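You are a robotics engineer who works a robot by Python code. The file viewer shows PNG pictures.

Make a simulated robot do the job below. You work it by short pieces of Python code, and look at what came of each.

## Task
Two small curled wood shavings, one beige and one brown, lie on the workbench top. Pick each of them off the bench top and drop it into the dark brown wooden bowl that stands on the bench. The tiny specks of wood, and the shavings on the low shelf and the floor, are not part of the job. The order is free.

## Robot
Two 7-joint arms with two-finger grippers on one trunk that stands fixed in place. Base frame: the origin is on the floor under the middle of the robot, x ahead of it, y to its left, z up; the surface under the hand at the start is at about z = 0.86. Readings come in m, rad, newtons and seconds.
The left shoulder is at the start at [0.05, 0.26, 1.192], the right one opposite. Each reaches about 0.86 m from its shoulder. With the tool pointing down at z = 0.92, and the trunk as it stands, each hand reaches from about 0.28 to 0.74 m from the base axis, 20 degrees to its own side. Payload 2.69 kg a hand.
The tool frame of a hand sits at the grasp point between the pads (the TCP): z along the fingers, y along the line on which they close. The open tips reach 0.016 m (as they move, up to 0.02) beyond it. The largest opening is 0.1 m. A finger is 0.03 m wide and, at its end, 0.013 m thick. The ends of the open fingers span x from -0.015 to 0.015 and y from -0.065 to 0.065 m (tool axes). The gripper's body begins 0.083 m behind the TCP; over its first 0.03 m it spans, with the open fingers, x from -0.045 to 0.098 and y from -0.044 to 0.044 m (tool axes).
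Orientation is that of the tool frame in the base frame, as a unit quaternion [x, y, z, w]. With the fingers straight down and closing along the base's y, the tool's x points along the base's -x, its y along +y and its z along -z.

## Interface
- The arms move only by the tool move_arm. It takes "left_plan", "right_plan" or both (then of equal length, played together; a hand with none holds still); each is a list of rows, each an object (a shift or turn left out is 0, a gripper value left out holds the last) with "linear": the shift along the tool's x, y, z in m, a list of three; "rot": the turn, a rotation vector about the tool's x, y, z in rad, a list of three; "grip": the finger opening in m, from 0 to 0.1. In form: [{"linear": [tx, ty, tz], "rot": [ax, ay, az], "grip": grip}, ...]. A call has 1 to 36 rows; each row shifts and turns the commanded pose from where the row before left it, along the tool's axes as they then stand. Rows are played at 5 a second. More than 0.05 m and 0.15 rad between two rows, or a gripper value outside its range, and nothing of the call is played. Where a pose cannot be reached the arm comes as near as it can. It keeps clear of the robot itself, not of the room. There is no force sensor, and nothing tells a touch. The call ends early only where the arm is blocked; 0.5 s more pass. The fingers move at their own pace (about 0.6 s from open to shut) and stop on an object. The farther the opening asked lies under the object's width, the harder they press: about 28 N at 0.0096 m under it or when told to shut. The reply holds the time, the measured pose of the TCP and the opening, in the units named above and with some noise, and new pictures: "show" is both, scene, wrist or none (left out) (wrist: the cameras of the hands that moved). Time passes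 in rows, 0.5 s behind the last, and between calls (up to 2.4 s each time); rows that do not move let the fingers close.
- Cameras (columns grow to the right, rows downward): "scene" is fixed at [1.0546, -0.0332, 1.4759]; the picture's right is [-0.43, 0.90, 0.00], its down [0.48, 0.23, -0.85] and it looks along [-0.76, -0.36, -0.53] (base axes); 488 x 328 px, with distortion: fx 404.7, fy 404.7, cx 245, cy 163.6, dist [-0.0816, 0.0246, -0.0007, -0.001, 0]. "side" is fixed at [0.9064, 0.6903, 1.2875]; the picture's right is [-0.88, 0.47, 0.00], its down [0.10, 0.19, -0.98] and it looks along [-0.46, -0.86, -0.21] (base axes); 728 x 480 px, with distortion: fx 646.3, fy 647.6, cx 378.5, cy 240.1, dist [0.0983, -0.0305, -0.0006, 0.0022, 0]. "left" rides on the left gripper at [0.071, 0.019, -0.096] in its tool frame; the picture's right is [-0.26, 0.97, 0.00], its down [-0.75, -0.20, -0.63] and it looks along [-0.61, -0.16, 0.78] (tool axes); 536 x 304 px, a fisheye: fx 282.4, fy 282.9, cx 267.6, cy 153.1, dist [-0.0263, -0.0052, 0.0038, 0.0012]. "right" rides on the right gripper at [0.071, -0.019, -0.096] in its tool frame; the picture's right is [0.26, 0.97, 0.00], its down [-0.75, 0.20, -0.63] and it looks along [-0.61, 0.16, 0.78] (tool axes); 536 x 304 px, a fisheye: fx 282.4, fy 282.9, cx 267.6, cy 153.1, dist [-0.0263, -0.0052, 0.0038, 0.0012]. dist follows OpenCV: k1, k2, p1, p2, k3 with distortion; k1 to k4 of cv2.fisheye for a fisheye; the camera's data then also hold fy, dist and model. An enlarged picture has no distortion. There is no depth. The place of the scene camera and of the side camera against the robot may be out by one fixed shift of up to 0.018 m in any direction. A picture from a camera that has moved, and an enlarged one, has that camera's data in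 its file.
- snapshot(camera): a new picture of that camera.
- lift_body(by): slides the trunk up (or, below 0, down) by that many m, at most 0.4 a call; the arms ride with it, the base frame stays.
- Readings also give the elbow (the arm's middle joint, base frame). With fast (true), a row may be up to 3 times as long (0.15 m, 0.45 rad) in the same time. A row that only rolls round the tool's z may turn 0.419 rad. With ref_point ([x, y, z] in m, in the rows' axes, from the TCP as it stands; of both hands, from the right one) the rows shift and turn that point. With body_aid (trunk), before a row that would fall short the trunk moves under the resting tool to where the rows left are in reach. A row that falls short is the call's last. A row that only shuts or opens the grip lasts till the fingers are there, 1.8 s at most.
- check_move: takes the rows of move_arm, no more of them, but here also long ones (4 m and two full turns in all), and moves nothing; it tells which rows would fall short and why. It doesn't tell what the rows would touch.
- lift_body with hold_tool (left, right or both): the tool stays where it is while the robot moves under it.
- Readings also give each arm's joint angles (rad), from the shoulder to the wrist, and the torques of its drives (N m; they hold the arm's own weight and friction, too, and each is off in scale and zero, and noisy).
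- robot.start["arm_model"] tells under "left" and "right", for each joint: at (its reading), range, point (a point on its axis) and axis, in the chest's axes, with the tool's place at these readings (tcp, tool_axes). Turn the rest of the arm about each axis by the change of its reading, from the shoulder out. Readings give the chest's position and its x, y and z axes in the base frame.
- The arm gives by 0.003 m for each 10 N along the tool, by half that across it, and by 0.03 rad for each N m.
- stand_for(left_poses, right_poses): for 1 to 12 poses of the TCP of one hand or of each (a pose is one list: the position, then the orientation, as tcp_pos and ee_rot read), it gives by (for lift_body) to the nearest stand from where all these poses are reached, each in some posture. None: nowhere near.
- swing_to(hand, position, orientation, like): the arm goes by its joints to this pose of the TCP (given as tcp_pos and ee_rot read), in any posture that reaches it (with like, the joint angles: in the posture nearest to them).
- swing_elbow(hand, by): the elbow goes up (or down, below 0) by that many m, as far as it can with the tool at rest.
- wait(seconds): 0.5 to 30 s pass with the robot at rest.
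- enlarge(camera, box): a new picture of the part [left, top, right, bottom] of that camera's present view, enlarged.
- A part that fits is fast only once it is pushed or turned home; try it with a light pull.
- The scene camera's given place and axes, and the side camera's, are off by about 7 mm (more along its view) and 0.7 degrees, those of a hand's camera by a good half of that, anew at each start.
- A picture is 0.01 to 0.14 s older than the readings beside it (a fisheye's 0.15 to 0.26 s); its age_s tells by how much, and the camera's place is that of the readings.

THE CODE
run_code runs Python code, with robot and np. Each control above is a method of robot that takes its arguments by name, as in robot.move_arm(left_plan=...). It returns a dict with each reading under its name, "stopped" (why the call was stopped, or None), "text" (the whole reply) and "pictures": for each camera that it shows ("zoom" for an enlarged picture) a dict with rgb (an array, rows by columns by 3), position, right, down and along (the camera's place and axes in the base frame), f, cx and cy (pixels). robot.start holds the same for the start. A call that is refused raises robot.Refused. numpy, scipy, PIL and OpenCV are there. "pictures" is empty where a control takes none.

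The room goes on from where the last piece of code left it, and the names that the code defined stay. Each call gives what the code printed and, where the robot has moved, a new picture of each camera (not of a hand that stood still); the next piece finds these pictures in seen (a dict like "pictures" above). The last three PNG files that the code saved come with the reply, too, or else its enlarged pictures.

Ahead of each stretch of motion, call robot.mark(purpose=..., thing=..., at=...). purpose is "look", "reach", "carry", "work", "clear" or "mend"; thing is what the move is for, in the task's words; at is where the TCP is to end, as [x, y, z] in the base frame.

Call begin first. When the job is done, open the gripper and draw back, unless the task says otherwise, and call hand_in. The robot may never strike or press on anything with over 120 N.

Request:
begin()

```text
The code runs in /workdir/runs/start0.
time: 0.0
left_tcp_pos: [0.3734, -0.0488, 1.1916]
left_ee_rot: [-0.001, 1.0, 0.0, 0.001]
left_width: 0.1001
left_joint angles: [1.993, 0.073, -1.41, 1.553, -1.147, 1.754, -1.587]
left_joint torques: [15.33, 3.76, 6.25, -3.03, 0.12, -0.11, -0.13]
left_elbow: [0.3499, 0.2641, 1.3301]
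right_tcp_pos: [0.2885, -0.4245, 1.1655]
right_ee_rot: [0.0, 1.0, 0.0, 0.0]
right_width: 0.1001
right_joint angles: [0.538, 1.812, -0.028, 2.164, -1.089, 1.866, -2.546]
right_joint torques: [3.96, 8.1, 4.6, -4.54, -0.02, 0.0, -0.02]
right_elbow: [0.0274, -0.5807, 1.2689]
trunk travel left (down, up): [-0.25, 0.073]
chest position: [-0.0013, 0.0008, 1.1926]
chest axes: [[1.0, 0.0, 0.0], [0.0, 1.0, 0.0], [0.0, 0.0, 1.0]]
at 0 s; pictures: scene, right, left, side
```

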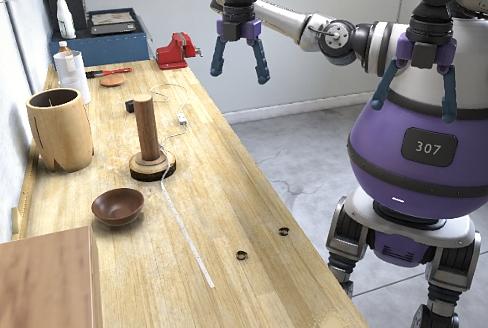

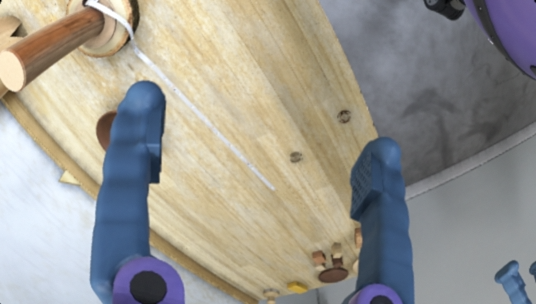

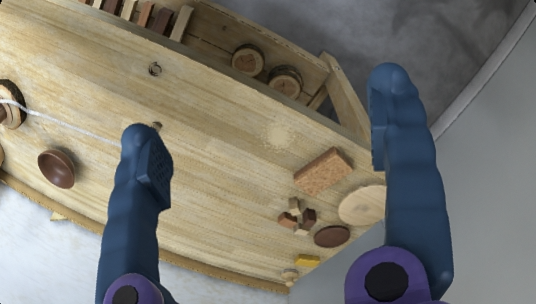

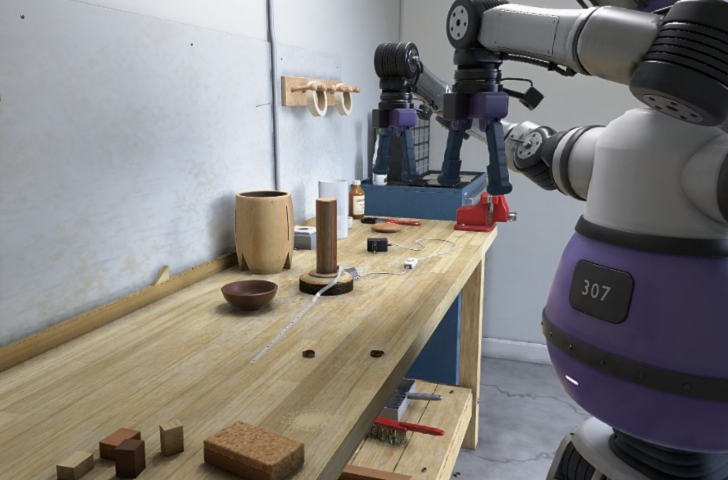

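```python
import numpy as np, cv2
from PIL import Image
print(robot.start.keys())
P=robot.start['pictures']
for k,v in P.items():
    print(k,{a:b for a,b in v.items() if a!='rgb'})
print(robot.start['arm_model'])
z1=robot.enlarge(camera='scene',box=[220,205,310,275])
z2=robot.enlarge(camera='side',box=[285,320,405,390])
z3=robot.enlarge(camera='left',box=[110,40,210,150])
for z in (z1,z2,z3): print({a:b for a,b in z['pictures']['zoom'].items() if a!='rgb'})
```

```text
dict_keys(['stopped', 'text', 'time', 'left_tcp_pos', 'left_ee_rot', 'left_width', 'left_joint angles', 'left_joint torques', 'left_elbow', 'right_tcp_pos', 'right_ee_rot', 'right_width', 'right_joint angles', 'right_joint torques', 'right_elbow', 'trunk travel left (down, up)', 'chest position', 'chest axes', 'pictures', 'arm_model'])
scene {'position': array([ 1.0546, -0.0332,  1.4759]), 'right': array([-0.4311,  0.9023,  0.    ]), 'down': array([ 0.4812,  0.2299, -0.846 ]), 'along': array([-0.7633, -0.3647, -0.5333]), 'f': 404.7, 'cx': 245.0, 'cy': 163.6, 'fy': 404.7, 'dist': array([-0.0816,  0.0246, -0.0007, -0.001 ,  0.    ]), 'model': 'radial', 'age_s': 0.115}
right {'position': array([ 0.2167, -0.4427,  1.263 ]), 'right': array([-2.585e-01,  9.660e-01, -4.000e-04]), 'down': array([0.7497, 0.2009, 0.6305]), 'along': array([ 0.6091,  0.1627, -0.7762]), 'f': 282.4, 'cx': 267.6, 'cy': 153.1, 'fy': 282.9, 'dist': array([-0.0263, -0.0052,  0.0038,  0.0012]), 'model': 'fisheye', 'age_s': 0.188}
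left {'position': array([ 0.3025, -0.0296,  1.2864]), 'right': array([ 2.556e-01,  9.668e-01, -8.000e-04]), 'down': array([ 0.7506, -0.1979,  0.6304]), 'along': array([ 0.6094, -0.1617, -0.7762]), 'f': 282.4, 'cx': 267.6, 'cy': 153.1, 'fy': 282.9, 'dist': array([-0.0263, -0.0052,  0.0038,  0.0012]), 'model': 'fisheye', 'age_s': 0.234}
side {'position': array([0.9064, 0.6903, 1.2875]), 'right': array([-0.8824,  0.4704,  0.    ]), 'down': array([ 0.0987,  0.1851, -0.9778]), 'along': array([-0.46  , -0.8628, -0.2098]), 'f': 646.3, 'cx': 378.5, 'cy': 240.1, 'fy': 647.6, 'dist': array([ 0.0983, -0.0305, -0.0006,  0.0022,  0.    ]), 'model': 'radial', 'age_s': 0.116}
{'left': {'at': [1.99264, 0.07278, -1.41058, 1.55334, -1.14598, 1.75353, -1.58616], 'range': [[-1.15192, 2.96706], [-0.40143, 2.56563], [-2.56563, 2.56563], [0.03491, 2.51327], [-2.86234, 2.86234], [-2.00713, 2.00713], [-3.00197, 3.00197]], 'point': [[0.05, 0.1914, 0.0], [0.05, 0.26, 0.0], [0.1401, 0.2672, 0.0404], [0.3503, 0.2643, 0.1382], [0.3701, 0.1654, 0.165], [0.3736, -0.0485, 0.2046], [0.3736, -0.0485, 0.1496]], 'axis': [[0.0, -1.0, 0.0], [-0.4094, 0.0, 0.9124], [-0.9099, -0.0727, -0.4083], [0.4147, -0.1591, -0.8959], [-0.0161, 0.9832, -0.1821], [0.9999, 0.0164, -0.0001], [0.0001, 0.0004, 1.0]], 'slides': [False, False, False, False, False, False, False], 'tcp': [0.3736, -0.0486, -0.0004], 'tool_axes': [[-1.0, -0.001, 0.0001], [-0.001, 1.0, -0.0004], [-0.0001, -0.0004, -1.0]]}, 'right': {'at': [0.53791, 1.81148, -0.0281, 2.16334, -1.08978, 1.86593, -2.54574], 'range': [[-1.15192, 2.96706], [-0.40143, 2.56563], [-2.56563, 2.56563], [0.03491, 2.51327], [-2.86234, 2.86234], [-2.00713, 2.00713], [-3.00197, 3.00197]], 'point': [[0.05, -0.1914, 0.0], [0.05, -0.26, 0.0], [0.0379, -0.3561, 0.0203], [0.0271, -0.5806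, 0.0773], [0.1159, -0.5418, 0.116], [0.2882, -0.425, 0.1794], [0.2883, -0.425, 0.1244]], 'axis': [[0.0, -1.0, 0.0], [-0.8588, 0.0, -0.5124], [-0.1222, -0.9712, 0.2048], [-0.4733, 0.2383, 0.848], [0.7919, 0.5369, 0.2911], [-0.5611, 0.8277, -0.0003], [0.0003, -0.0002, -1.0]], 'slides': [False, False, False, False, False, False, False], 'tcp': [0.2883, -0.425, -0.0256], 'tool_axes': [[-1.0, 0.0001, -0.0003], [0.0001, 1.0, -0.0002], [0.0003, -0.0002, -1.0]]}}
{'position': array([ 1.0546, -0.0332,  1.4759]), 'right': array([-0.4311,  0.9023,  0.    ]), 'down': array([ 0.4812,  0.2299, -0.846 ]), 'along': array([-0.7633, -0.3647, -0.5333]), 'f': 1867.6, 'cx': 150.6, 'cy': -191.5, 'age_s': 0.115}
{'position': array([0.9064, 0.6903, 1.2875]), 'right': array([-0.8824,  0.4704,  0.    ]), 'down': array([ 0.0987,  0.1851, -0.9778]), 'along': array([-0.46  , -0.8628, -0.2098]), 'f': 3930.3, 'cx': 567.2, 'cy': -455.2, 'age_s': 0.116}
{'position': array([ 0.3025, -0.0296,  1.2864]), 'right': array([ 2.556e-01,  9.668e-01, -8.000e-04]), 'down': array([ 0.7506, -0.1979,  0.6304]), 'along': array([ 0.6094, -0.1617, -0.7762]), 'f': 1128.4, 'cx': 767.7, 'cy': 548.5, 'age_s': 0.234}
at 0 s; pictures: 002_zoom.png, 003_zoom.png, 004_zoom.png
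```

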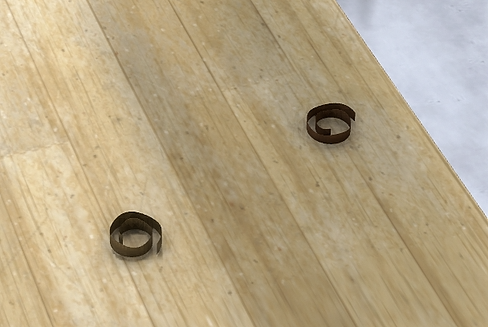

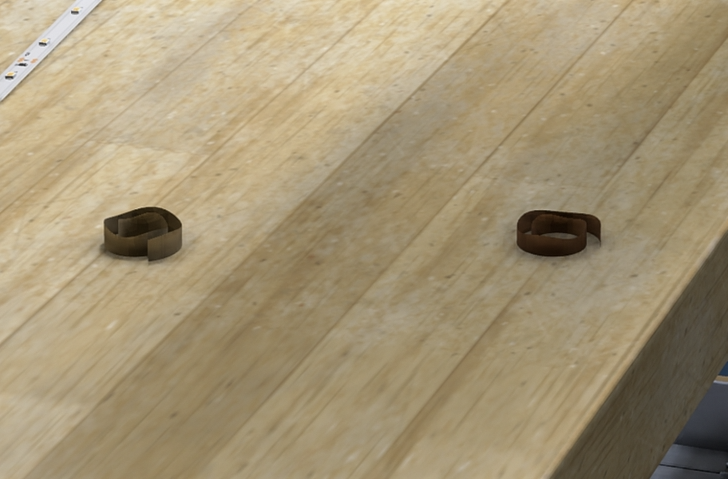

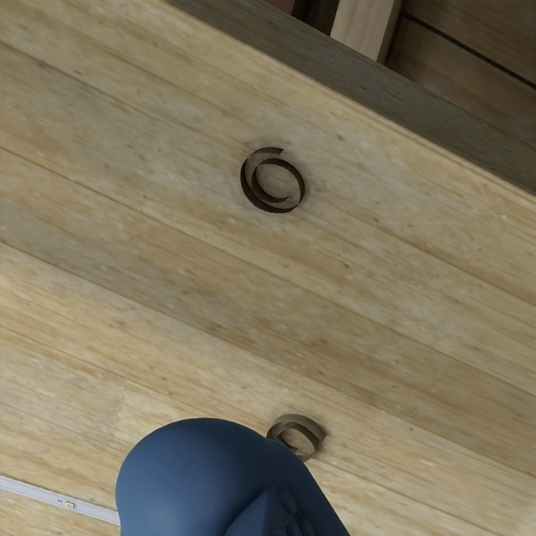

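```python
Z={'scene':z1['pictures']['zoom'],'side':z2['pictures']['zoom'],'left':z3['pictures']['zoom']}
z4=robot.enlarge(camera='right',box=[275,90,365,180]); Z['right']=z4['pictures']['zoom']
b1=robot.enlarge(camera='scene',box=[78,175,168,240])['pictures']['zoom']
b2=robot.enlarge(camera='side',box=[200,260,300,326])['pictures']['zoom']
```

```text
at 0 s; pictures: 005_zoom.png, 006_zoom.png, 007_zoom.png
```

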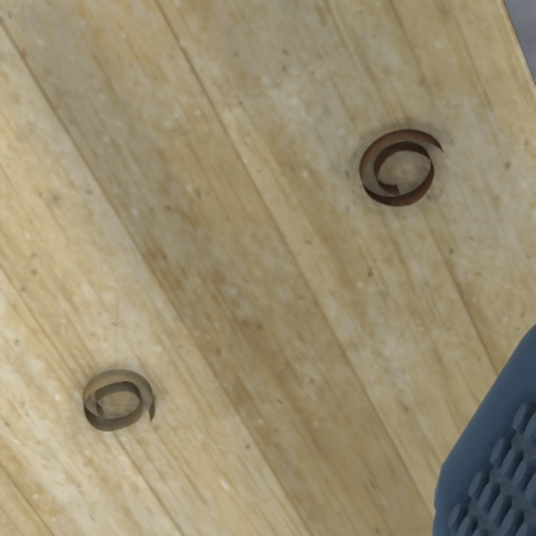

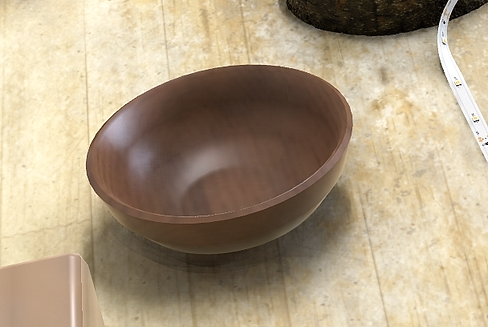

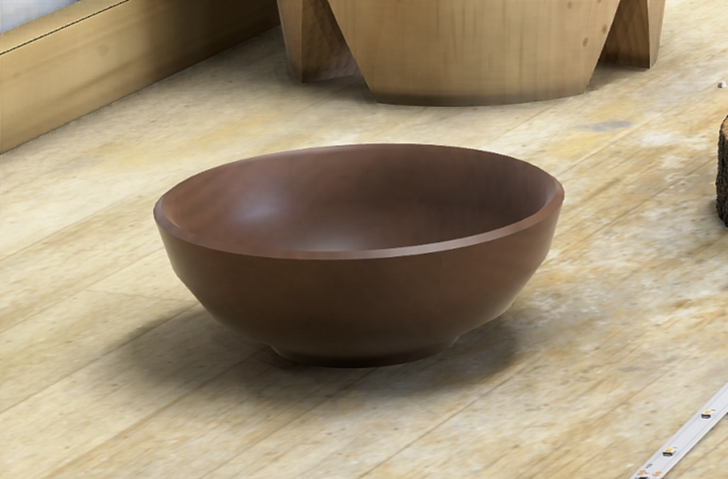

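```python
def ray(c,u,v):
    if 'model' in c:
        K=np.array([[c['f'],0,c['cx']],[0,c['fy'],c['cy']],[0,0,1]])
        p=np.array([[[u,v]]],float)
        if c['model']=='fisheye': x,y=cv2.fisheye.undistortPoints(p,K,np.array(c['dist']))[0,0]
        else: x,y=cv2.undistortPoints(p,K,np.array(c['dist']))[0,0]
    else:
        x=(u-c['cx'])/c['f']; y=(v-c['cy'])/c['f']
    d=c['right']*x+c['down']*y+c['along']
    return np.array(c['position']),d/np.linalg.norm(d)
def tri(rs):
    A=np.zeros((3,3));b=np.zeros(3)
    for o,d in rs:
        M=np.eye(3)-np.outer(d,d);A+=M;b+=M@o
    p=np.linalg.solve(A,b)
    return p,[round(float(np.linalg.norm(np.cross(p-o,d))),4) for o,d in rs]
def onz(c,u,v,z):
    o,d=ray(c,u,v); return o+d*(z-o[2])/d[2]
def proj(c,p):
    q=np.array(p)-c['position']; q=np.array([q@c['right'],q@c['down'],q@c['along']])
    if 'model' in c:
        K=np.array([[c['f'],0,c['cx']],[0,c['fy'],c['cy']],[0,0,1]])
        if c['model']=='fisheye': return cv2.fisheye.projectPoints(q.reshape(1,1,3),np.zeros(3),np.zeros(3),K,np.array(c['dist']))[0][0,0]
        return cv2.projectPoints(q.reshape(1,1,3),np.zeros(3),np.zeros(3),K,np.array(c['dist']))[0][0,0]
    return np.array([c['cx']+c['f']*q[0]/q[2],c['cy']+c['f']*q[1]/q[2]])
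np.set_printoptions(precision=4,suppress=True)
obs={'brown':{'scene':(330.5,123.5),'side':(558,233),'left':(273,180.5),'right':(398,167.5)},
     'beige':{'scene':(136,234.5),'side':(143,233),'left':(296,437),'right':(119,400.5)}}
for n,o in obs.items():
    rs={k:ray(Z[k],*o[k]) for k in o}
    print(n,'all',tri(list(rs.values())))
    print(' hands',tri([rs['left'],rs['right']]),' fixed',tri([rs['scene'],rs['side']]))
    for k in o: print('   ',k,onz(Z[k],*o[k],0.864))
print('bowl',tri([ray(b1,219,144),ray(b2,359,201)]))
for z in (0.89,0.90,0.91):
  print(z,[onz(b1,*p,z) for p in [(86,168),(352,120),(245,65),(190,223)]],[onz(b2,*p,z) for p in [(153,210),(564,192),(375,143),(345,259)]])
```

```text
brown all (array([ 0.4111, -0.2505,  0.8652]), [0.0077, 0.0081, 0.0024, 0.0087])
 hands (array([ 0.4146, -0.2546,  0.8655]), [0.0038, 0.0038])  fixed (array([ 0.4044, -0.2494,  0.8609]), [0.0056, 0.0056])
    scene [ 0.3995 -0.2495  0.864 ]
    side [ 0.4166 -0.2339  0.864 ]
    left [ 0.4112 -0.2538  0.864 ]
    right [ 0.4195 -0.2541  0.864 ]
beige all (array([ 0.5168, -0.3021,  0.8663]), [0.0064, 0.0073, 0.0011, 0.0076])
 hands (array([ 0.5209, -0.3055,  0.8659]), [0.0031, 0.0031])  fixed (array([ 0.5115, -0.3018,  0.8618]), [0.0049, 0.0049])
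    scene [ 0.5068 -0.3022  0.864 ]
    side [ 0.5202 -0.2891  0.864 ]
    left [ 0.5184 -0.3049  0.864 ]
    right [ 0.5262 -0.3049  0.864 ]
bowl (array([ 0.5198, -0.6166,  0.8995]), [0.0033, 0.0033])
0.89 [array([ 0.5474, -0.6723,  0.89  ]), array([ 0.4641, -0.5833,  0.89  ]), array([ 0.4505, -0.6599,  0.89  ]), array([ 0.5572, -0.6016,  0.89  ])] [array([ 0.572 , -0.6609,  0.89  ]), array([ 0.4574, -0.6216,  0.89  ]), array([ 0.4912, -0.7019,  0.89  ]), array([ 0.5363, -0.5854,  0.89  ])]
0.9 [array([ 0.556 , -0.6614,  0.9   ]), array([ 0.4742, -0.5739,  0.9   ]), array([ 0.4608, -0.6492,  0.9   ]), array([ 0.5657, -0.5919,  0.9   ])] [array([ 0.5804, -0.6269,  0.9   ]), array([ 0.4687, -0.5886,  0.9   ]), array([ 0.5017, -0.6669,  0.9   ]), array([ 0.5456, -0.5533,  0.9   ])]
0.91 [array([ 0.5647, -0.6504,  0.91  ]), array([ 0.4842, -0.5645,  0.91  ]), array([ 0.4711, -0.6385,  0.91  ]), array([ 0.5742, -0.5822,  0.91  ])] [array([ 0.5889, -0.5929,  0.91  ]), array([ 0.48  , -0.5555,  0.91  ]), array([ 0.5121, -0.6318,  0.91  ]), array([ 0.5549, -0.5212,  0.91  ])]
at 0 s; pictures: none, as the robot has not moved
```

```python
S=P['scene'];D=P['side'];R0=P['right'];L0=P['left']
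print('post top',tri([ray(S,142.5,97),ray(D,326.5,199),ray(R0,11,70)]))
print('post base',tri([ray(S,151,159),ray(D,327,274)]))
print('pot top',tri([ray(S,53,98),ray(D,263,194)]))
print('bowl L',onz(L0,57,168,0.9))
print('edge',[onz(S,*p,0.86) for p in [(368,327),(300,230),(230,125)]])
print('box corner scene', ray(S,90,227))
f1=robot.enlarge(camera='side',box=[430,110,530,210])['pictures']['zoom']
f2=robot.enlarge(camera='scene',box=[195,10,295,95])['pictures']['zoom']
f3=robot.enlarge(camera='scene',box=[360,40,470,130])['pictures']['zoom']
```

```text
post top (array([ 0.3218, -0.6656,  1.0767]), [0.0058, 0.009, 0.0048])
post base (array([ 0.3137, -0.6762,  0.8901]), [0.0041, 0.0041])
pot top (array([ 0.383 , -0.9242,  1.0544]), [0.004, 0.004])
bowl L [ 0.5225 -0.6046  0.9   ]
edge [array([ 0.567 , -0.0258,  0.86  ]), array([ 0.3745, -0.2196,  0.86  ]), array([-0.0249, -0.6049,  0.86  ])]
box corner scene (array([ 1.0546, -0.0332,  1.4759]), array([-0.4792, -0.6254, -0.6158]))
at 0 s; pictures: 008_zoom.png, 009_zoom.png, 010_zoom.png
```

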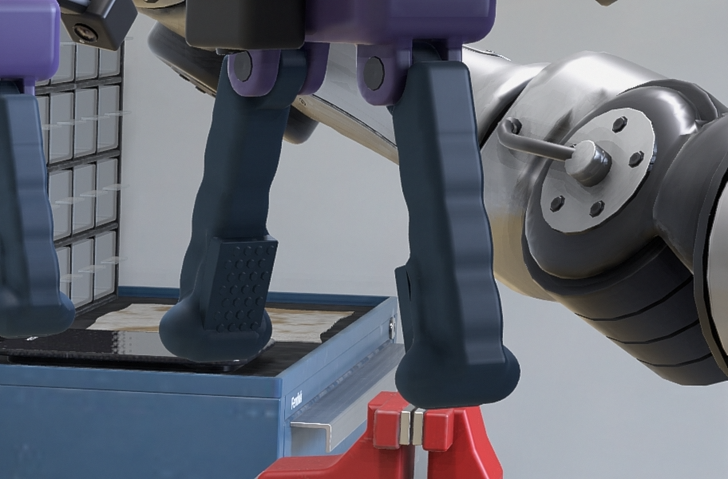

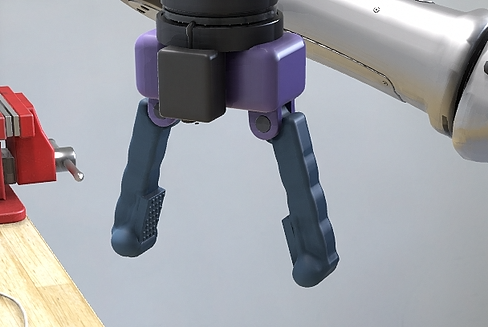

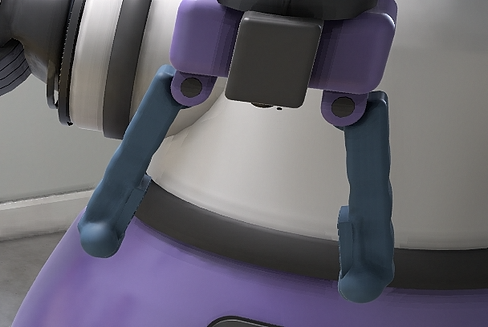

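```python
def rect(c,ctr,z,half=0.025,n=500):
    # top view: image up = +x, image left = +y
    s=np.linspace(half,-half,n)
    X,Y=np.meshgrid(ctr[0]+s,ctr[1]+s,indexing='ij')
    q=np.stack([X,Y,np.full_like(X,z)],-1)-c['position']
    q=np.stack([q@c['right'],q@c['down'],q@c['along']],-1)
    u=c['cx']+c['f']*q[...,0]/q[...,2]; v=c['cy']+c['f']*q[...,1]/q[...,2]
    im=cv2.remap(np.ascontiguousarray(c['rgb']),u.astype(np.float32),v.astype(np.float32),cv2.INTER_CUBIC)
    for k in range(-int(half/0.005),int(half/0.005)+1):
        p=int(round((n-1)/2+k*0.005/half*(n-1)/2))
        for j in range(-int(half/0.005),int(half/0.005)+1):
            r=int(round((n-1)/2+j*0.005/half*(n-1)/2))
            cv2.circle(im,(p,r),1 if (k or j) else 3,(0,0,255),-1)
    return im
zl=robot.enlarge(camera='left',box=[130,45,180,95])['pictures']['zoom']
zr1=robot.enlarge(camera='right',box=[320,92,370,142])['pictures']['zoom']
zr2=robot.enlarge(camera='right',box=[271,132,321,182])['pictures']['zoom']
a=rect(zl,(0.4112,-0.2538),0.864); b=rect(zr1,(0.4195,-0.2541),0.864); c=rect(zr2,(0.5262,-0.3049),0.864); d=rect(Z['left'],(0.5184,-0.3049),0.864)
Image.fromarray(np.vstack([np.hstack([a,b]),np.hstack([d,c])])).save('rect.png')
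t1=robot.enlarge(camera='right',box=[90,70,200,200])['pictures']['zoom']
t2=robot.enlarge(camera='right',box=[330,120,440,250])['pictures']['zoom']
Image.fromarray(np.hstack([t1['rgb'],t2['rgb']])).save('tips.png')
```

```text
at 0 s; pictures: rect.png, tips.png
```

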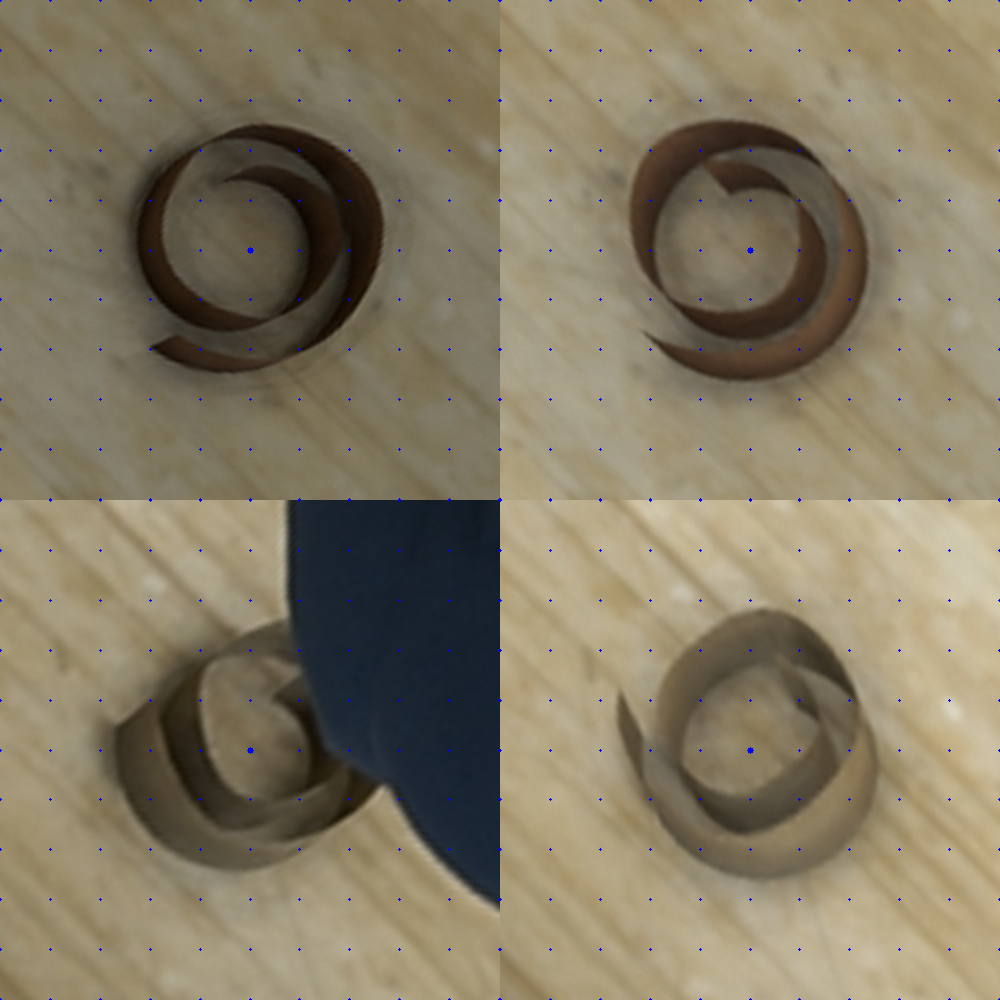

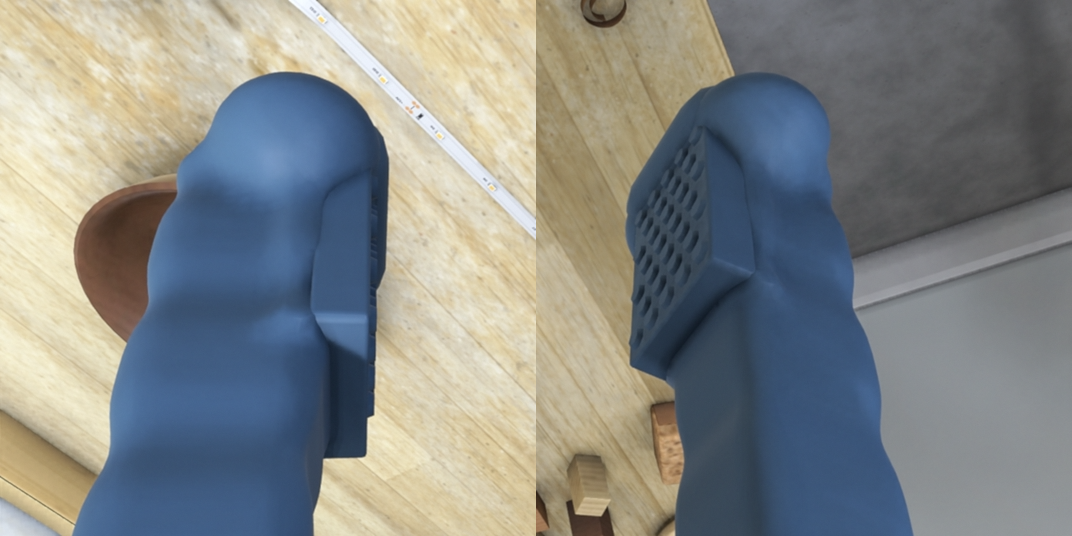

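```python
from scipy.spatial.transform import Rotation as Rot
from scipy.interpolate import CubicSpline, PchipInterpolator
def Rdown(yaw): return Rot.from_euler('z',yaw,degrees=True)*Rot.from_quat([0,1,0,0])
cmd={'p':np.array(robot.start['right_tcp_pos'],float),'R':Rot.from_quat(robot.start['right_ee_rot'])}
def rows_from(poses,p0,R0_,grips=None):
    rows=[];p=p0;R=R0_
    for i,(q,Q) in enumerate(poses):
        r={'linear':[float(x) for x in R.inv().apply(q-p)],'rot':[float(x) for x in (R.inv()*Q).as_rotvec()]}
        if grips is not None and grips[i] is not None: r['grip']=float(grips[i])
        rows.append(r);p=q;R=Q
    return rows
wp=[((0.414,-0.254,0.935),0),((0.414,-0.254,0.882),0),((0.42,-0.27,0.97),0),((0.52,-0.61,0.97),-35),((0.52,-0.61,0.915),-35),((0.52,-0.61,0.97),-35),((0.521,-0.305,0.94),-60),((0.521,-0.305,0.882),-60),((0.521,-0.32,0.97),-60),((0.52,-0.61,0.97),-50),((0.52,-0.61,0.915),-50),((0.48,-0.52,1.08),-50)]
r=robot.check_move(right_plan=rows_from([(np.array(p),Rdown(y)) for p,y in wp],cmd['p'],cmd['R']))
print(r)
```

```text
{'stopped': None, 'text': 'every row is in reach', 'every row is in reach': '', 'pictures': {}}
at 0 s; pictures: scene, side
```

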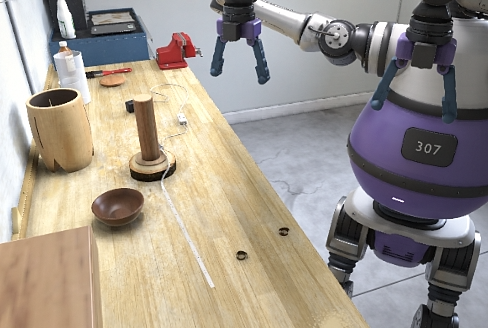

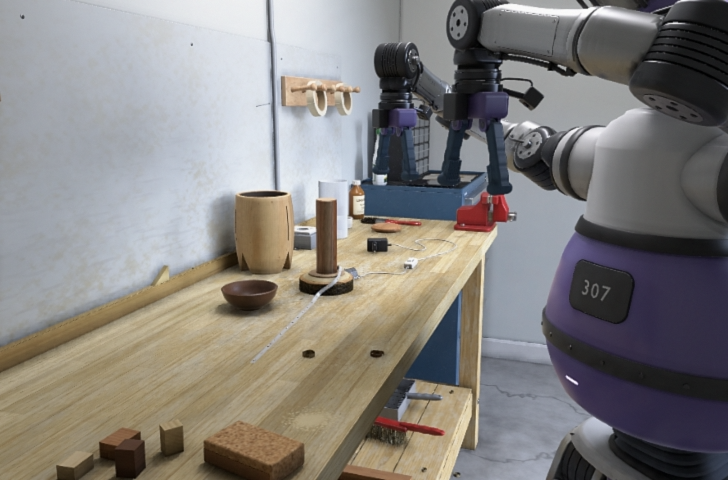

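```python
from scipy.spatial.transform import Slerp
def bez(ctrl,n=400):
    c=np.array(ctrl,float);t=np.linspace(0,1,n)[:,None]
    from math import comb
    k=len(c)-1
    return sum(comb(k,i)*t**i*(1-t)**(k-i)*c[i] for i in range(k+1))
def plan(ctrl,yaw,n,g=None,rspan=(0,1),gspan=(0.1,0.9)):
    """Bezier path from the commanded pose, eased, n rows; g=(from,to)"""
    pts=bez([cmd['p']]+list(ctrl)); s=np.r_[0,np.cumsum(np.linalg.norm(np.diff(pts,axis=0),axis=1))]
    w=np.sin(np.pi*(np.arange(n)+0.5)/n)**0.6; u=np.cumsum(w)/w.sum()
    sl=Slerp([0,1],Rot.concatenate([cmd['R'],Rdown(yaw)]))
    f=lambda x,sp: float(np.clip((x-sp[0])/(sp[1]-sp[0]),0,1))
    poses=[(np.array([np.interp(x*s[-1],s,pts[:,j]) for j in range(3)]),sl(f(x,rspan))) for x in u]
    grips=None if g is None else [g[0]+(g[1]-g[0])*f(x,gspan) for x in u]
    rows=rows_from(poses,cmd['p'],cmd['R'],grips)
    print('rows',n,'len',round(s[-1],3),'max step',round(max(np.linalg.norm(r['linear']) for r in rows),4),'max rot',round(max(np.linalg.norm(r['rot']) for r in rows),3))
    return rows,poses
def go(rows,poses,show='none'):
    r=robot.move_arm(right_plan=rows,show=show) if show!='none' else robot.move_arm(right_plan=rows)
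    cmd['p'],cmd['R']=poses[-1]
    print('stopped',r['stopped'],'t',r['time'],'cmd',cmd['p'],'meas',r['right_tcp_pos'],r['right_ee_rot'],'w',r['right_width'])
    print('joints',r['right_joint angles'],'tq',r['right_joint torques'],'elbow',r['right_elbow'],'chest',r['chest position'])
    return r
tgt=np.array([0.414,-0.254,0.925])
robot.mark(purpose='reach',thing='brown wood shaving',at=[0.414,-0.254,0.882])
rows,poses=plan([(0.40,-0.275,1.06),tgt],0,10,g=(0.1,0.045))
r1=go(rows,poses)
```

```text
rows 10 len 0.331 max step 0.0445 max rot 0.0
stopped None t 2.6 cmd [ 0.414 -0.254  0.925] meas [0.4138, -0.2539, 0.9239] [0.001, 1.0, 0.0, 0.0] w 0.045
joints [-0.942, 2.461, 0.565, 2.059, -1.339, 0.873, -2.096] tq [13.52, 1.99, 4.16, -2.24, -0.05, -0.1, -0.07] elbow [0.2717, -0.4591, 1.3314] chest [-0.0009, 0.0002, 1.1903]
at 3 s; pictures: scene, right, side
```

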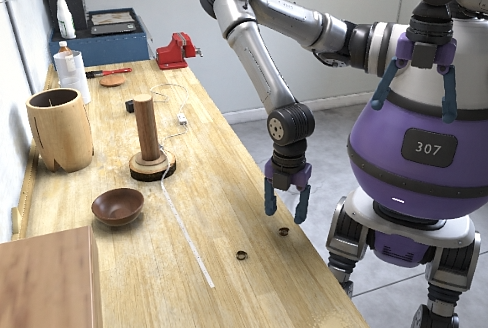

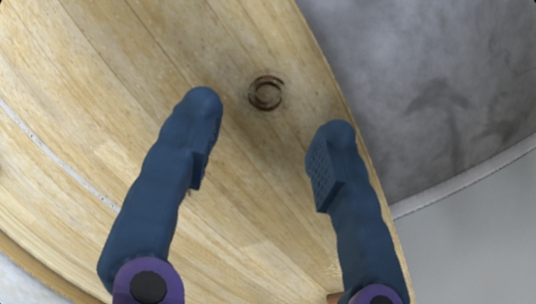

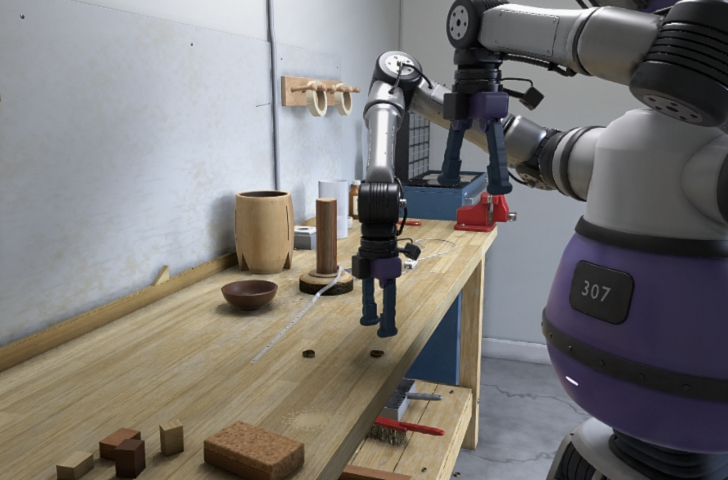

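```python
A_r=robot.enlarge(camera='right',box=[236,63,296,123])['pictures']['zoom']
A_d=robot.enlarge(camera='side',box=[320,292,440,371])['pictures']['zoom']
A_s=robot.enlarge(camera='scene',box=[245,185,330,245])['pictures']['zoom']
print({a:b for a,b in A_r.items() if a!='rgb'})
```

```text
{'position': array([ 0.3429, -0.273 ,  1.0206]), 'right': array([-0.2568,  0.9664,  0.0015]), 'down': array([0.7512, 0.1987, 0.6295]), 'along': array([ 0.6081,  0.1628, -0.777 ]), 'f': 1999.5, 'cx': 279.5, 'cy': 706.5, 'age_s': 0.167}
at 3 s; pictures: 020_zoom.png, 021_zoom.png, 022_zoom.png
```

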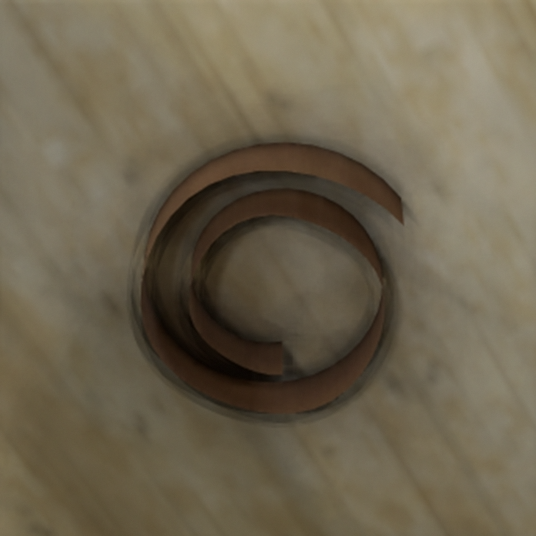

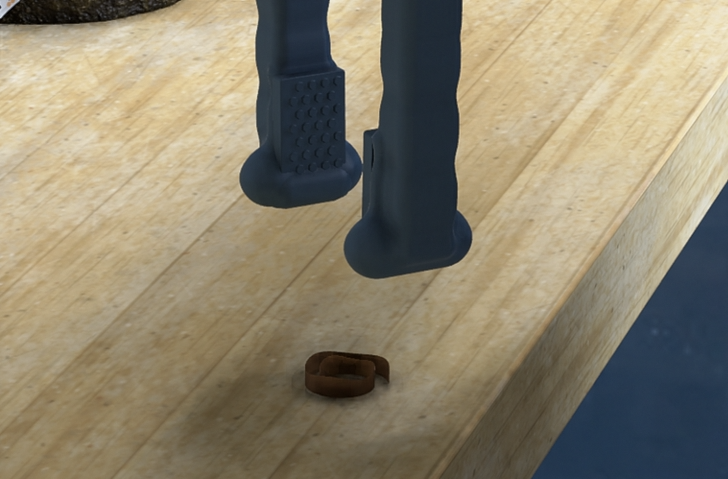

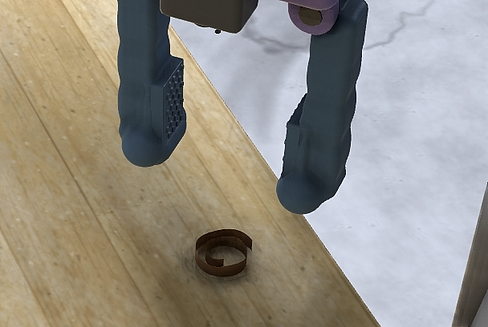

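```python
# fixed cameras: tip bulbs and shaving
for nm,ps,pd in [('far +x bulb',(144,143),(270,178)),('near +x bulb',(299,191),(376,247)),('shav ctr',(223,253.5),(346,374.5)),('end top',(252,240),(389,364)),('end bot',(252,251),(389,385))]:
    print(nm,tri([ray(A_s,*ps),ray(A_d,*pd)]))
print('hand ctr',tri([ray(Z['right'],398,167.5),ray(A_r,270,279)]))
print('hand end top',tri([ray(Z['right'],442,152),ray(A_r,403,225)]))
print('hand inner top',tri([ray(Z['right'],399,193),ray(A_r,282,375)]))
for z in (0.860,0.864,0.868): print(z,onz(A_r,270,279,z))
def up(c,k,box):
    im=c['rgb'][box[1]:box[3],box[0]:box[2]]
    im=np.clip((im/255.)**0.6*255,0,255).astype(np.uint8)
    return cv2.resize(im,None,fx=k,fy=k,interpolation=cv2.INTER_CUBIC)
Image.fromarray(up(A_d,3,(220,120,500,420))).save('a.png')
Image.fromarray(up(A_s,4,(100,100,360,300))).save('b.png')
T_r=robot.enlarge(camera='right',box=[170,60,370,190])['pictures']['zoom']
Image.fromarray(up(T_r,2,(0,0,T_r['rgb'].shape[1],T_r['rgb'].shape[0]))).save('c.png')
print({a:b for a,b in T_r.items() if a!='rgb'},T_r['rgb'].shape)
```

```text
far +x bulb (array([ 0.411 , -0.284 ,  0.9112]), [0.0061, 0.0061])
near +x bulb (array([ 0.412 , -0.2175,  0.9114]), [0.0057, 0.0057])
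shav ctr (array([ 0.4045, -0.2494,  0.8608]), [0.0055, 0.0055])
end top (array([ 0.3959, -0.24  ,  0.8654]), [0.0051, 0.0051])
end bot (array([ 0.3959, -0.2397,  0.8593]), [0.0053, 0.0053])
hand ctr (array([ 0.4212, -0.2528,  0.8612]), [0.0002, 0.0002])
hand end top (array([ 0.4124, -0.2433,  0.8628]), [0.0004, 0.0004])
hand inner top (array([ 0.4284, -0.2497,  0.8637]), [0.0005, 0.0005])
0.86 [ 0.422  -0.2526  0.86  ]
0.864 [ 0.42   -0.2531  0.864 ]
0.868 [ 0.418  -0.2536  0.868 ]
{'position': array([ 0.3429, -0.273 ,  1.0206]), 'right': array([-0.2568,  0.9664,  0.0015]), 'down': array([0.7512, 0.1987, 0.6295]), 'along': array([ 0.6081,  0.1628, -0.777 ]), 'f': 691.6, 'cx': 260.6, 'cy': 345.0, 'age_s': 0.167} (536, 536, 3)
at 3 s; pictures: a.png, b.png, c.png
```

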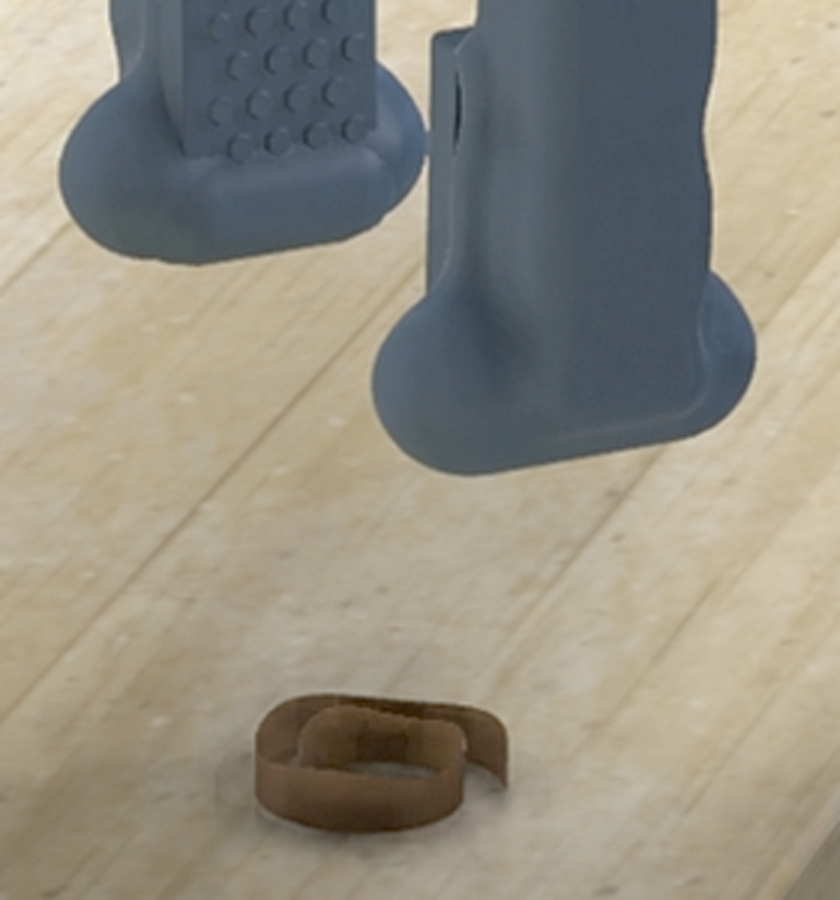

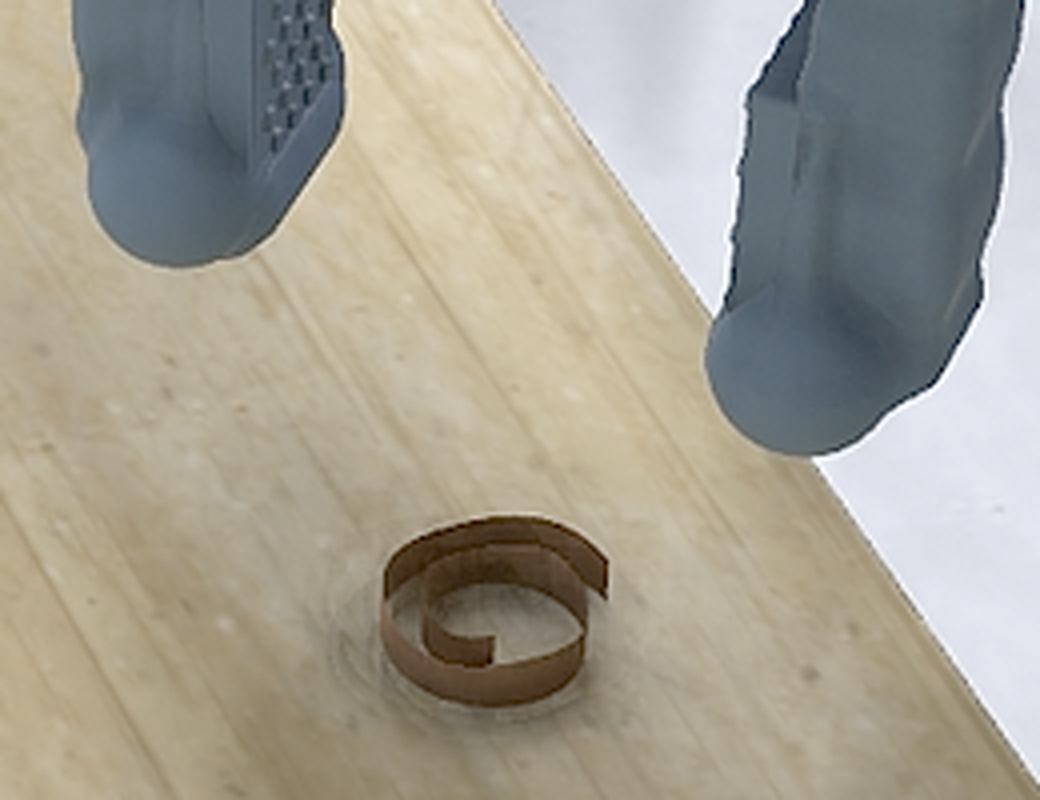

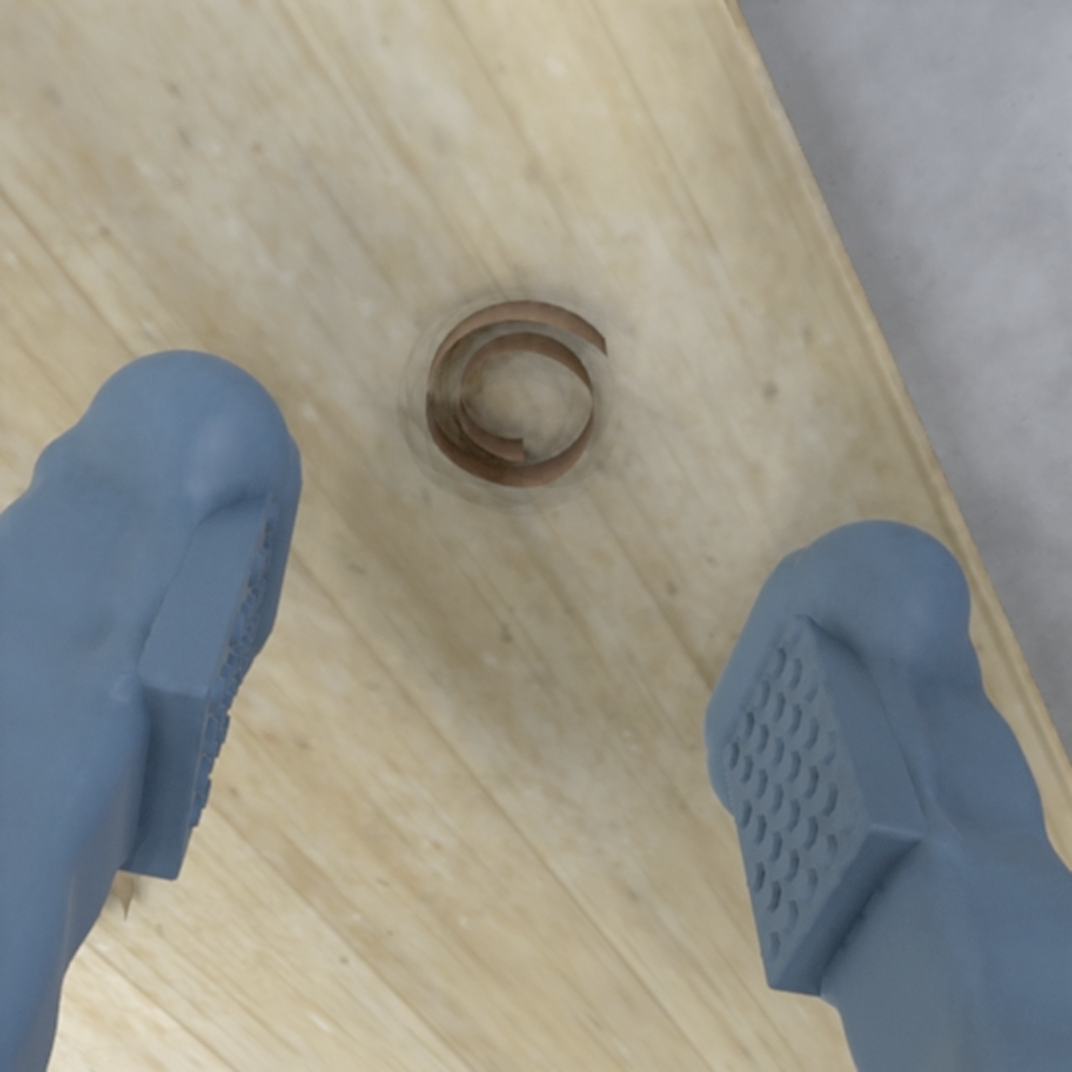

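```python
def sphere_dir(c,pts):
    ds=np.array([ray(c,*p)[1] for p in pts]); a=np.linalg.lstsq(ds,np.ones(len(ds)),rcond=None)[0]
    n=np.linalg.norm(a); return a/n, np.arccos(1/n)
l=[(92,405),(110,377),(140,357),(185,349),(230,362),(265,391),(285,424)]
rr=[(815,543),(845,526),(880,520),(920,529),(950,551),(967,582),(971,615)]
d1,a1=sphere_dir(T_r,[(x/2,y/2) for x,y in l]); d2,a2=sphere_dir(T_r,[(x/2,y/2) for x,y in rr])
s=np.linalg.lstsq(np.c_[-d1,d2],np.array([0,0.0665,0]),rcond=None)[0]
p1=T_r['position']+s[0]*d1;p2=T_r['position']+s[1]*d2
print(p1,p2,s*np.sin([a1,a2]),(p1+p2)/2)
# side camera only: heights with the known lateral places
for nm,pt in [('far bottom',(220+190/3,120+264/3)),('near bottom',(220+470/3,120+476/3)),('shav front bottom',(220+360/3,120+832/3)),('shav front top',(220+360/3,120+778/3))]:
    print(nm,pt)
def side_at_y(u,v,y):
    o,d=ray(A_d,u,v); return o+d*(y-o[1])/d[1]
print('far bulb',side_at_y(220+155/3,120+172/3,-0.284),'near',side_at_y(220+467/3,120+382/3,-0.2175))
print('shav front bottom',side_at_y(340,397.3,-0.2395),side_at_y(340,379.3,-0.2395))
print('near bulb bottom',side_at_y(220+470/3,120+476/3,-0.2175+0.003))
```

```text
[ 0.4097 -0.2859  0.9114] [ 0.4099 -0.2194  0.9116] [0.009  0.0088] [ 0.4098 -0.2527  0.9115]
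far bottom (283.3333333333333, 208.0)
near bottom (376.66666666666663, 278.66666666666663)
shav front bottom (340.0, 397.3333333333333)
shav front top (340.0, 379.3333333333333)
far bulb [ 0.4146 -0.284   0.9069] near [ 0.416  -0.2175  0.9072]
shav front bottom [ 0.4156 -0.2395  0.8549] [ 0.4156 -0.2395  0.8604]
near bulb bottom [ 0.4173 -0.2145  0.8993]
at 3 s; pictures: none, as the robot has not moved
```

```python
top=[(403,225),(370,198),(330,180),(280,171),(230,177),(180,206),(150,250),(141,290),(146,330),(175,372),(220,402),(275,413),(325,400),(365,367),(384,320)]
pts=np.array([onz(A_r,u,v,0.864)[:2] for u,v in top])
for a in range(0,180,15):
    d=np.array([np.cos(np.radians(a)),np.sin(np.radians(a))]); q=pts@d
    print(a,round(q.max()-q.min(),4),round((q.max()+q.min())/2,4),end=' | ')
print()
rows,poses=plan([np.array([0.416,-0.2535,0.91]),np.array([0.416,-0.2535,0.8812])],0,4)
r2=go(rows,poses)
B_d=robot.enlarge(camera='side',box=[335,322,425,381])['pictures']['zoom']
B_r=robot.enlarge(camera='right',box=[170,60,370,190])['pictures']['zoom']
B_s=robot.enlarge(camera='scene',box=[245,200,330,260])['pictures']['zoom']
```

```text
0 0.0229 0.4214 | 15 0.0231 0.3419 | 30 0.0227 0.2387 | 45 0.0224 0.1195 | 60 0.0221 -0.0083 | 75 0.0217 -0.1351 | 90 0.0212 -0.2531 | 105 0.0224 -0.3531 | 120 0.0239 -0.429 | 135 0.0241 -0.4758 | 150 0.0238 -0.4907 | 165 0.0234 -0.4723 | 
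rows 4 len 0.044 max step 0.0138 max rot 0.0
stopped None t 3.9 cmd [ 0.416  -0.2535  0.8812] meas [0.4161, -0.2545, 0.8811] [0.001, 1.0, 0.0, 0.0] w 0.045
joints [-1.049, 2.505, 0.538, 2.018, -1.421, 0.784, -2.046] tq [13.22, 1.88, 4.14, -1.56, -0.08, -0.14, 0.04] elbow [0.2903, -0.4489, 1.3111] chest [-0.0009, 0.0002, 1.1903]
at 4 s; pictures: scene, right, side, 025_zoom.png, 026_zoom.png, 027_zoom.png
```

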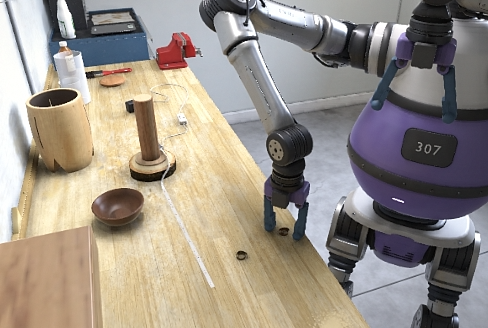

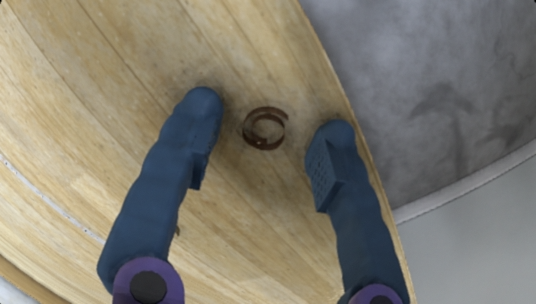

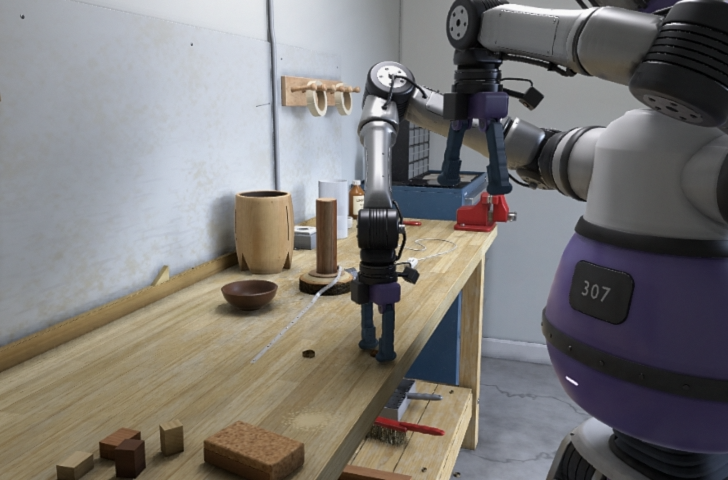

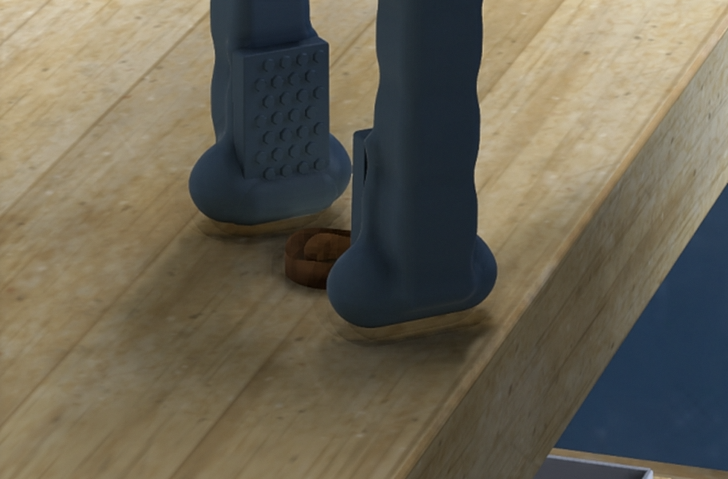

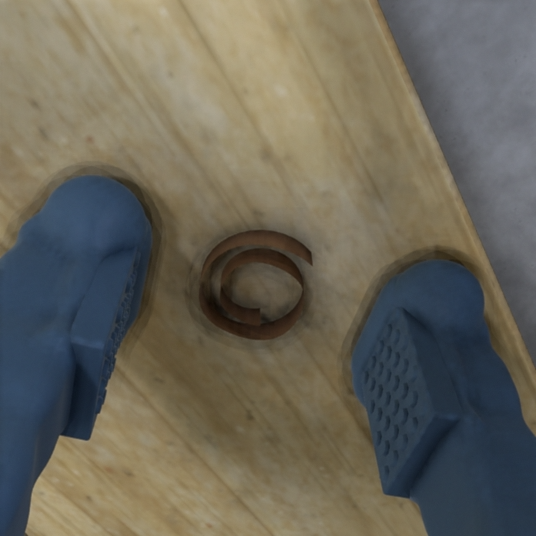

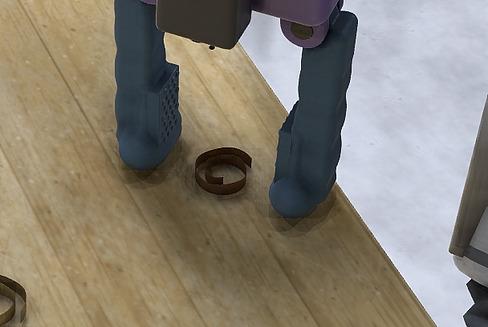

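```python
def at_y(c,u,v,y):
    o,d=ray(c,u,v); return o+d*(y-o[1])/d[1]
print('near bulb bottom',at_y(B_d,368,328,-0.2145),'before',at_y(A_d,376.7,278.7,-0.2145))
print('far bulb bottom',at_y(B_d,250,224,-0.281),'before',at_y(A_d,283.3,208,-0.281))
print('hand',tri([ray(Z['right'],442,152),ray(A_r,403,225),ray(B_r,313,266)]),tri([ray(Z['right'],399,193),ray(A_r,282,375),ray(B_r,260,324)]))
print('bottoms',tri([ray(A_r,402,197),ray(B_r,312,252)]),tri([ray(A_r,281,342),ray(B_r,260,309)]))
```

```text
near bulb bottom [ 0.4202 -0.2145  0.8562] before [ 0.4173 -0.2145  0.8992]
far bulb bottom [ 0.4141 -0.281   0.8548] before [ 0.4123 -0.281   0.898 ]
hand (array([ 0.4124, -0.2433,  0.8624]), [0.0003, 0.0005, 0.0003]) (array([ 0.4284, -0.2498,  0.8632]), [0.0004, 0.0007, 0.0004])
bottoms (array([ 0.4152, -0.2421,  0.8516]), [0.0, 0.0]) (array([ 0.4313, -0.2491,  0.8532]), [0.0, 0.0])
at 4 s; pictures: none, as the robot has not moved
```

```python
p0=cmd['p'].copy(); R=cmd['R']
poses=[(p0+np.array([0,0.0003,-0.0005]),R),(p0+np.array([0,0.0006,-0.001]),R),(p0+np.array([0,0.0006,-0.001]),R)]
r3=go(rows_from(poses,p0,R,[0.032,0.022,0.015]),poses)
C_d=robot.enlarge(camera='side',box=[335,322,425,381])['pictures']['zoom']
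C_r=robot.enlarge(camera='right',box=[200,75,330,175])['pictures']['zoom']
C_s=robot.enlarge(camera='scene',box=[245,200,330,260])['pictures']['zoom']
```

```text
stopped None t 5.0 cmd [ 0.416  -0.2529  0.8802] meas [0.416, -0.2521, 0.8826] [0.001, 1.0, 0.0, 0.001] w 0.0143
joints [-1.047, 2.506, 0.539, 2.018, -1.421, 0.785, -2.042] tq [11.59, 2.01, 3.79, -2.13, 0.03, -0.23, 0.0] elbow [0.2922, -0.445, 1.3091] chest [-0.0012, 0.0003, 1.1904]
at 5 s; pictures: scene, right, side, 030_zoom.png, 031_zoom.png, 032_zoom.png
```

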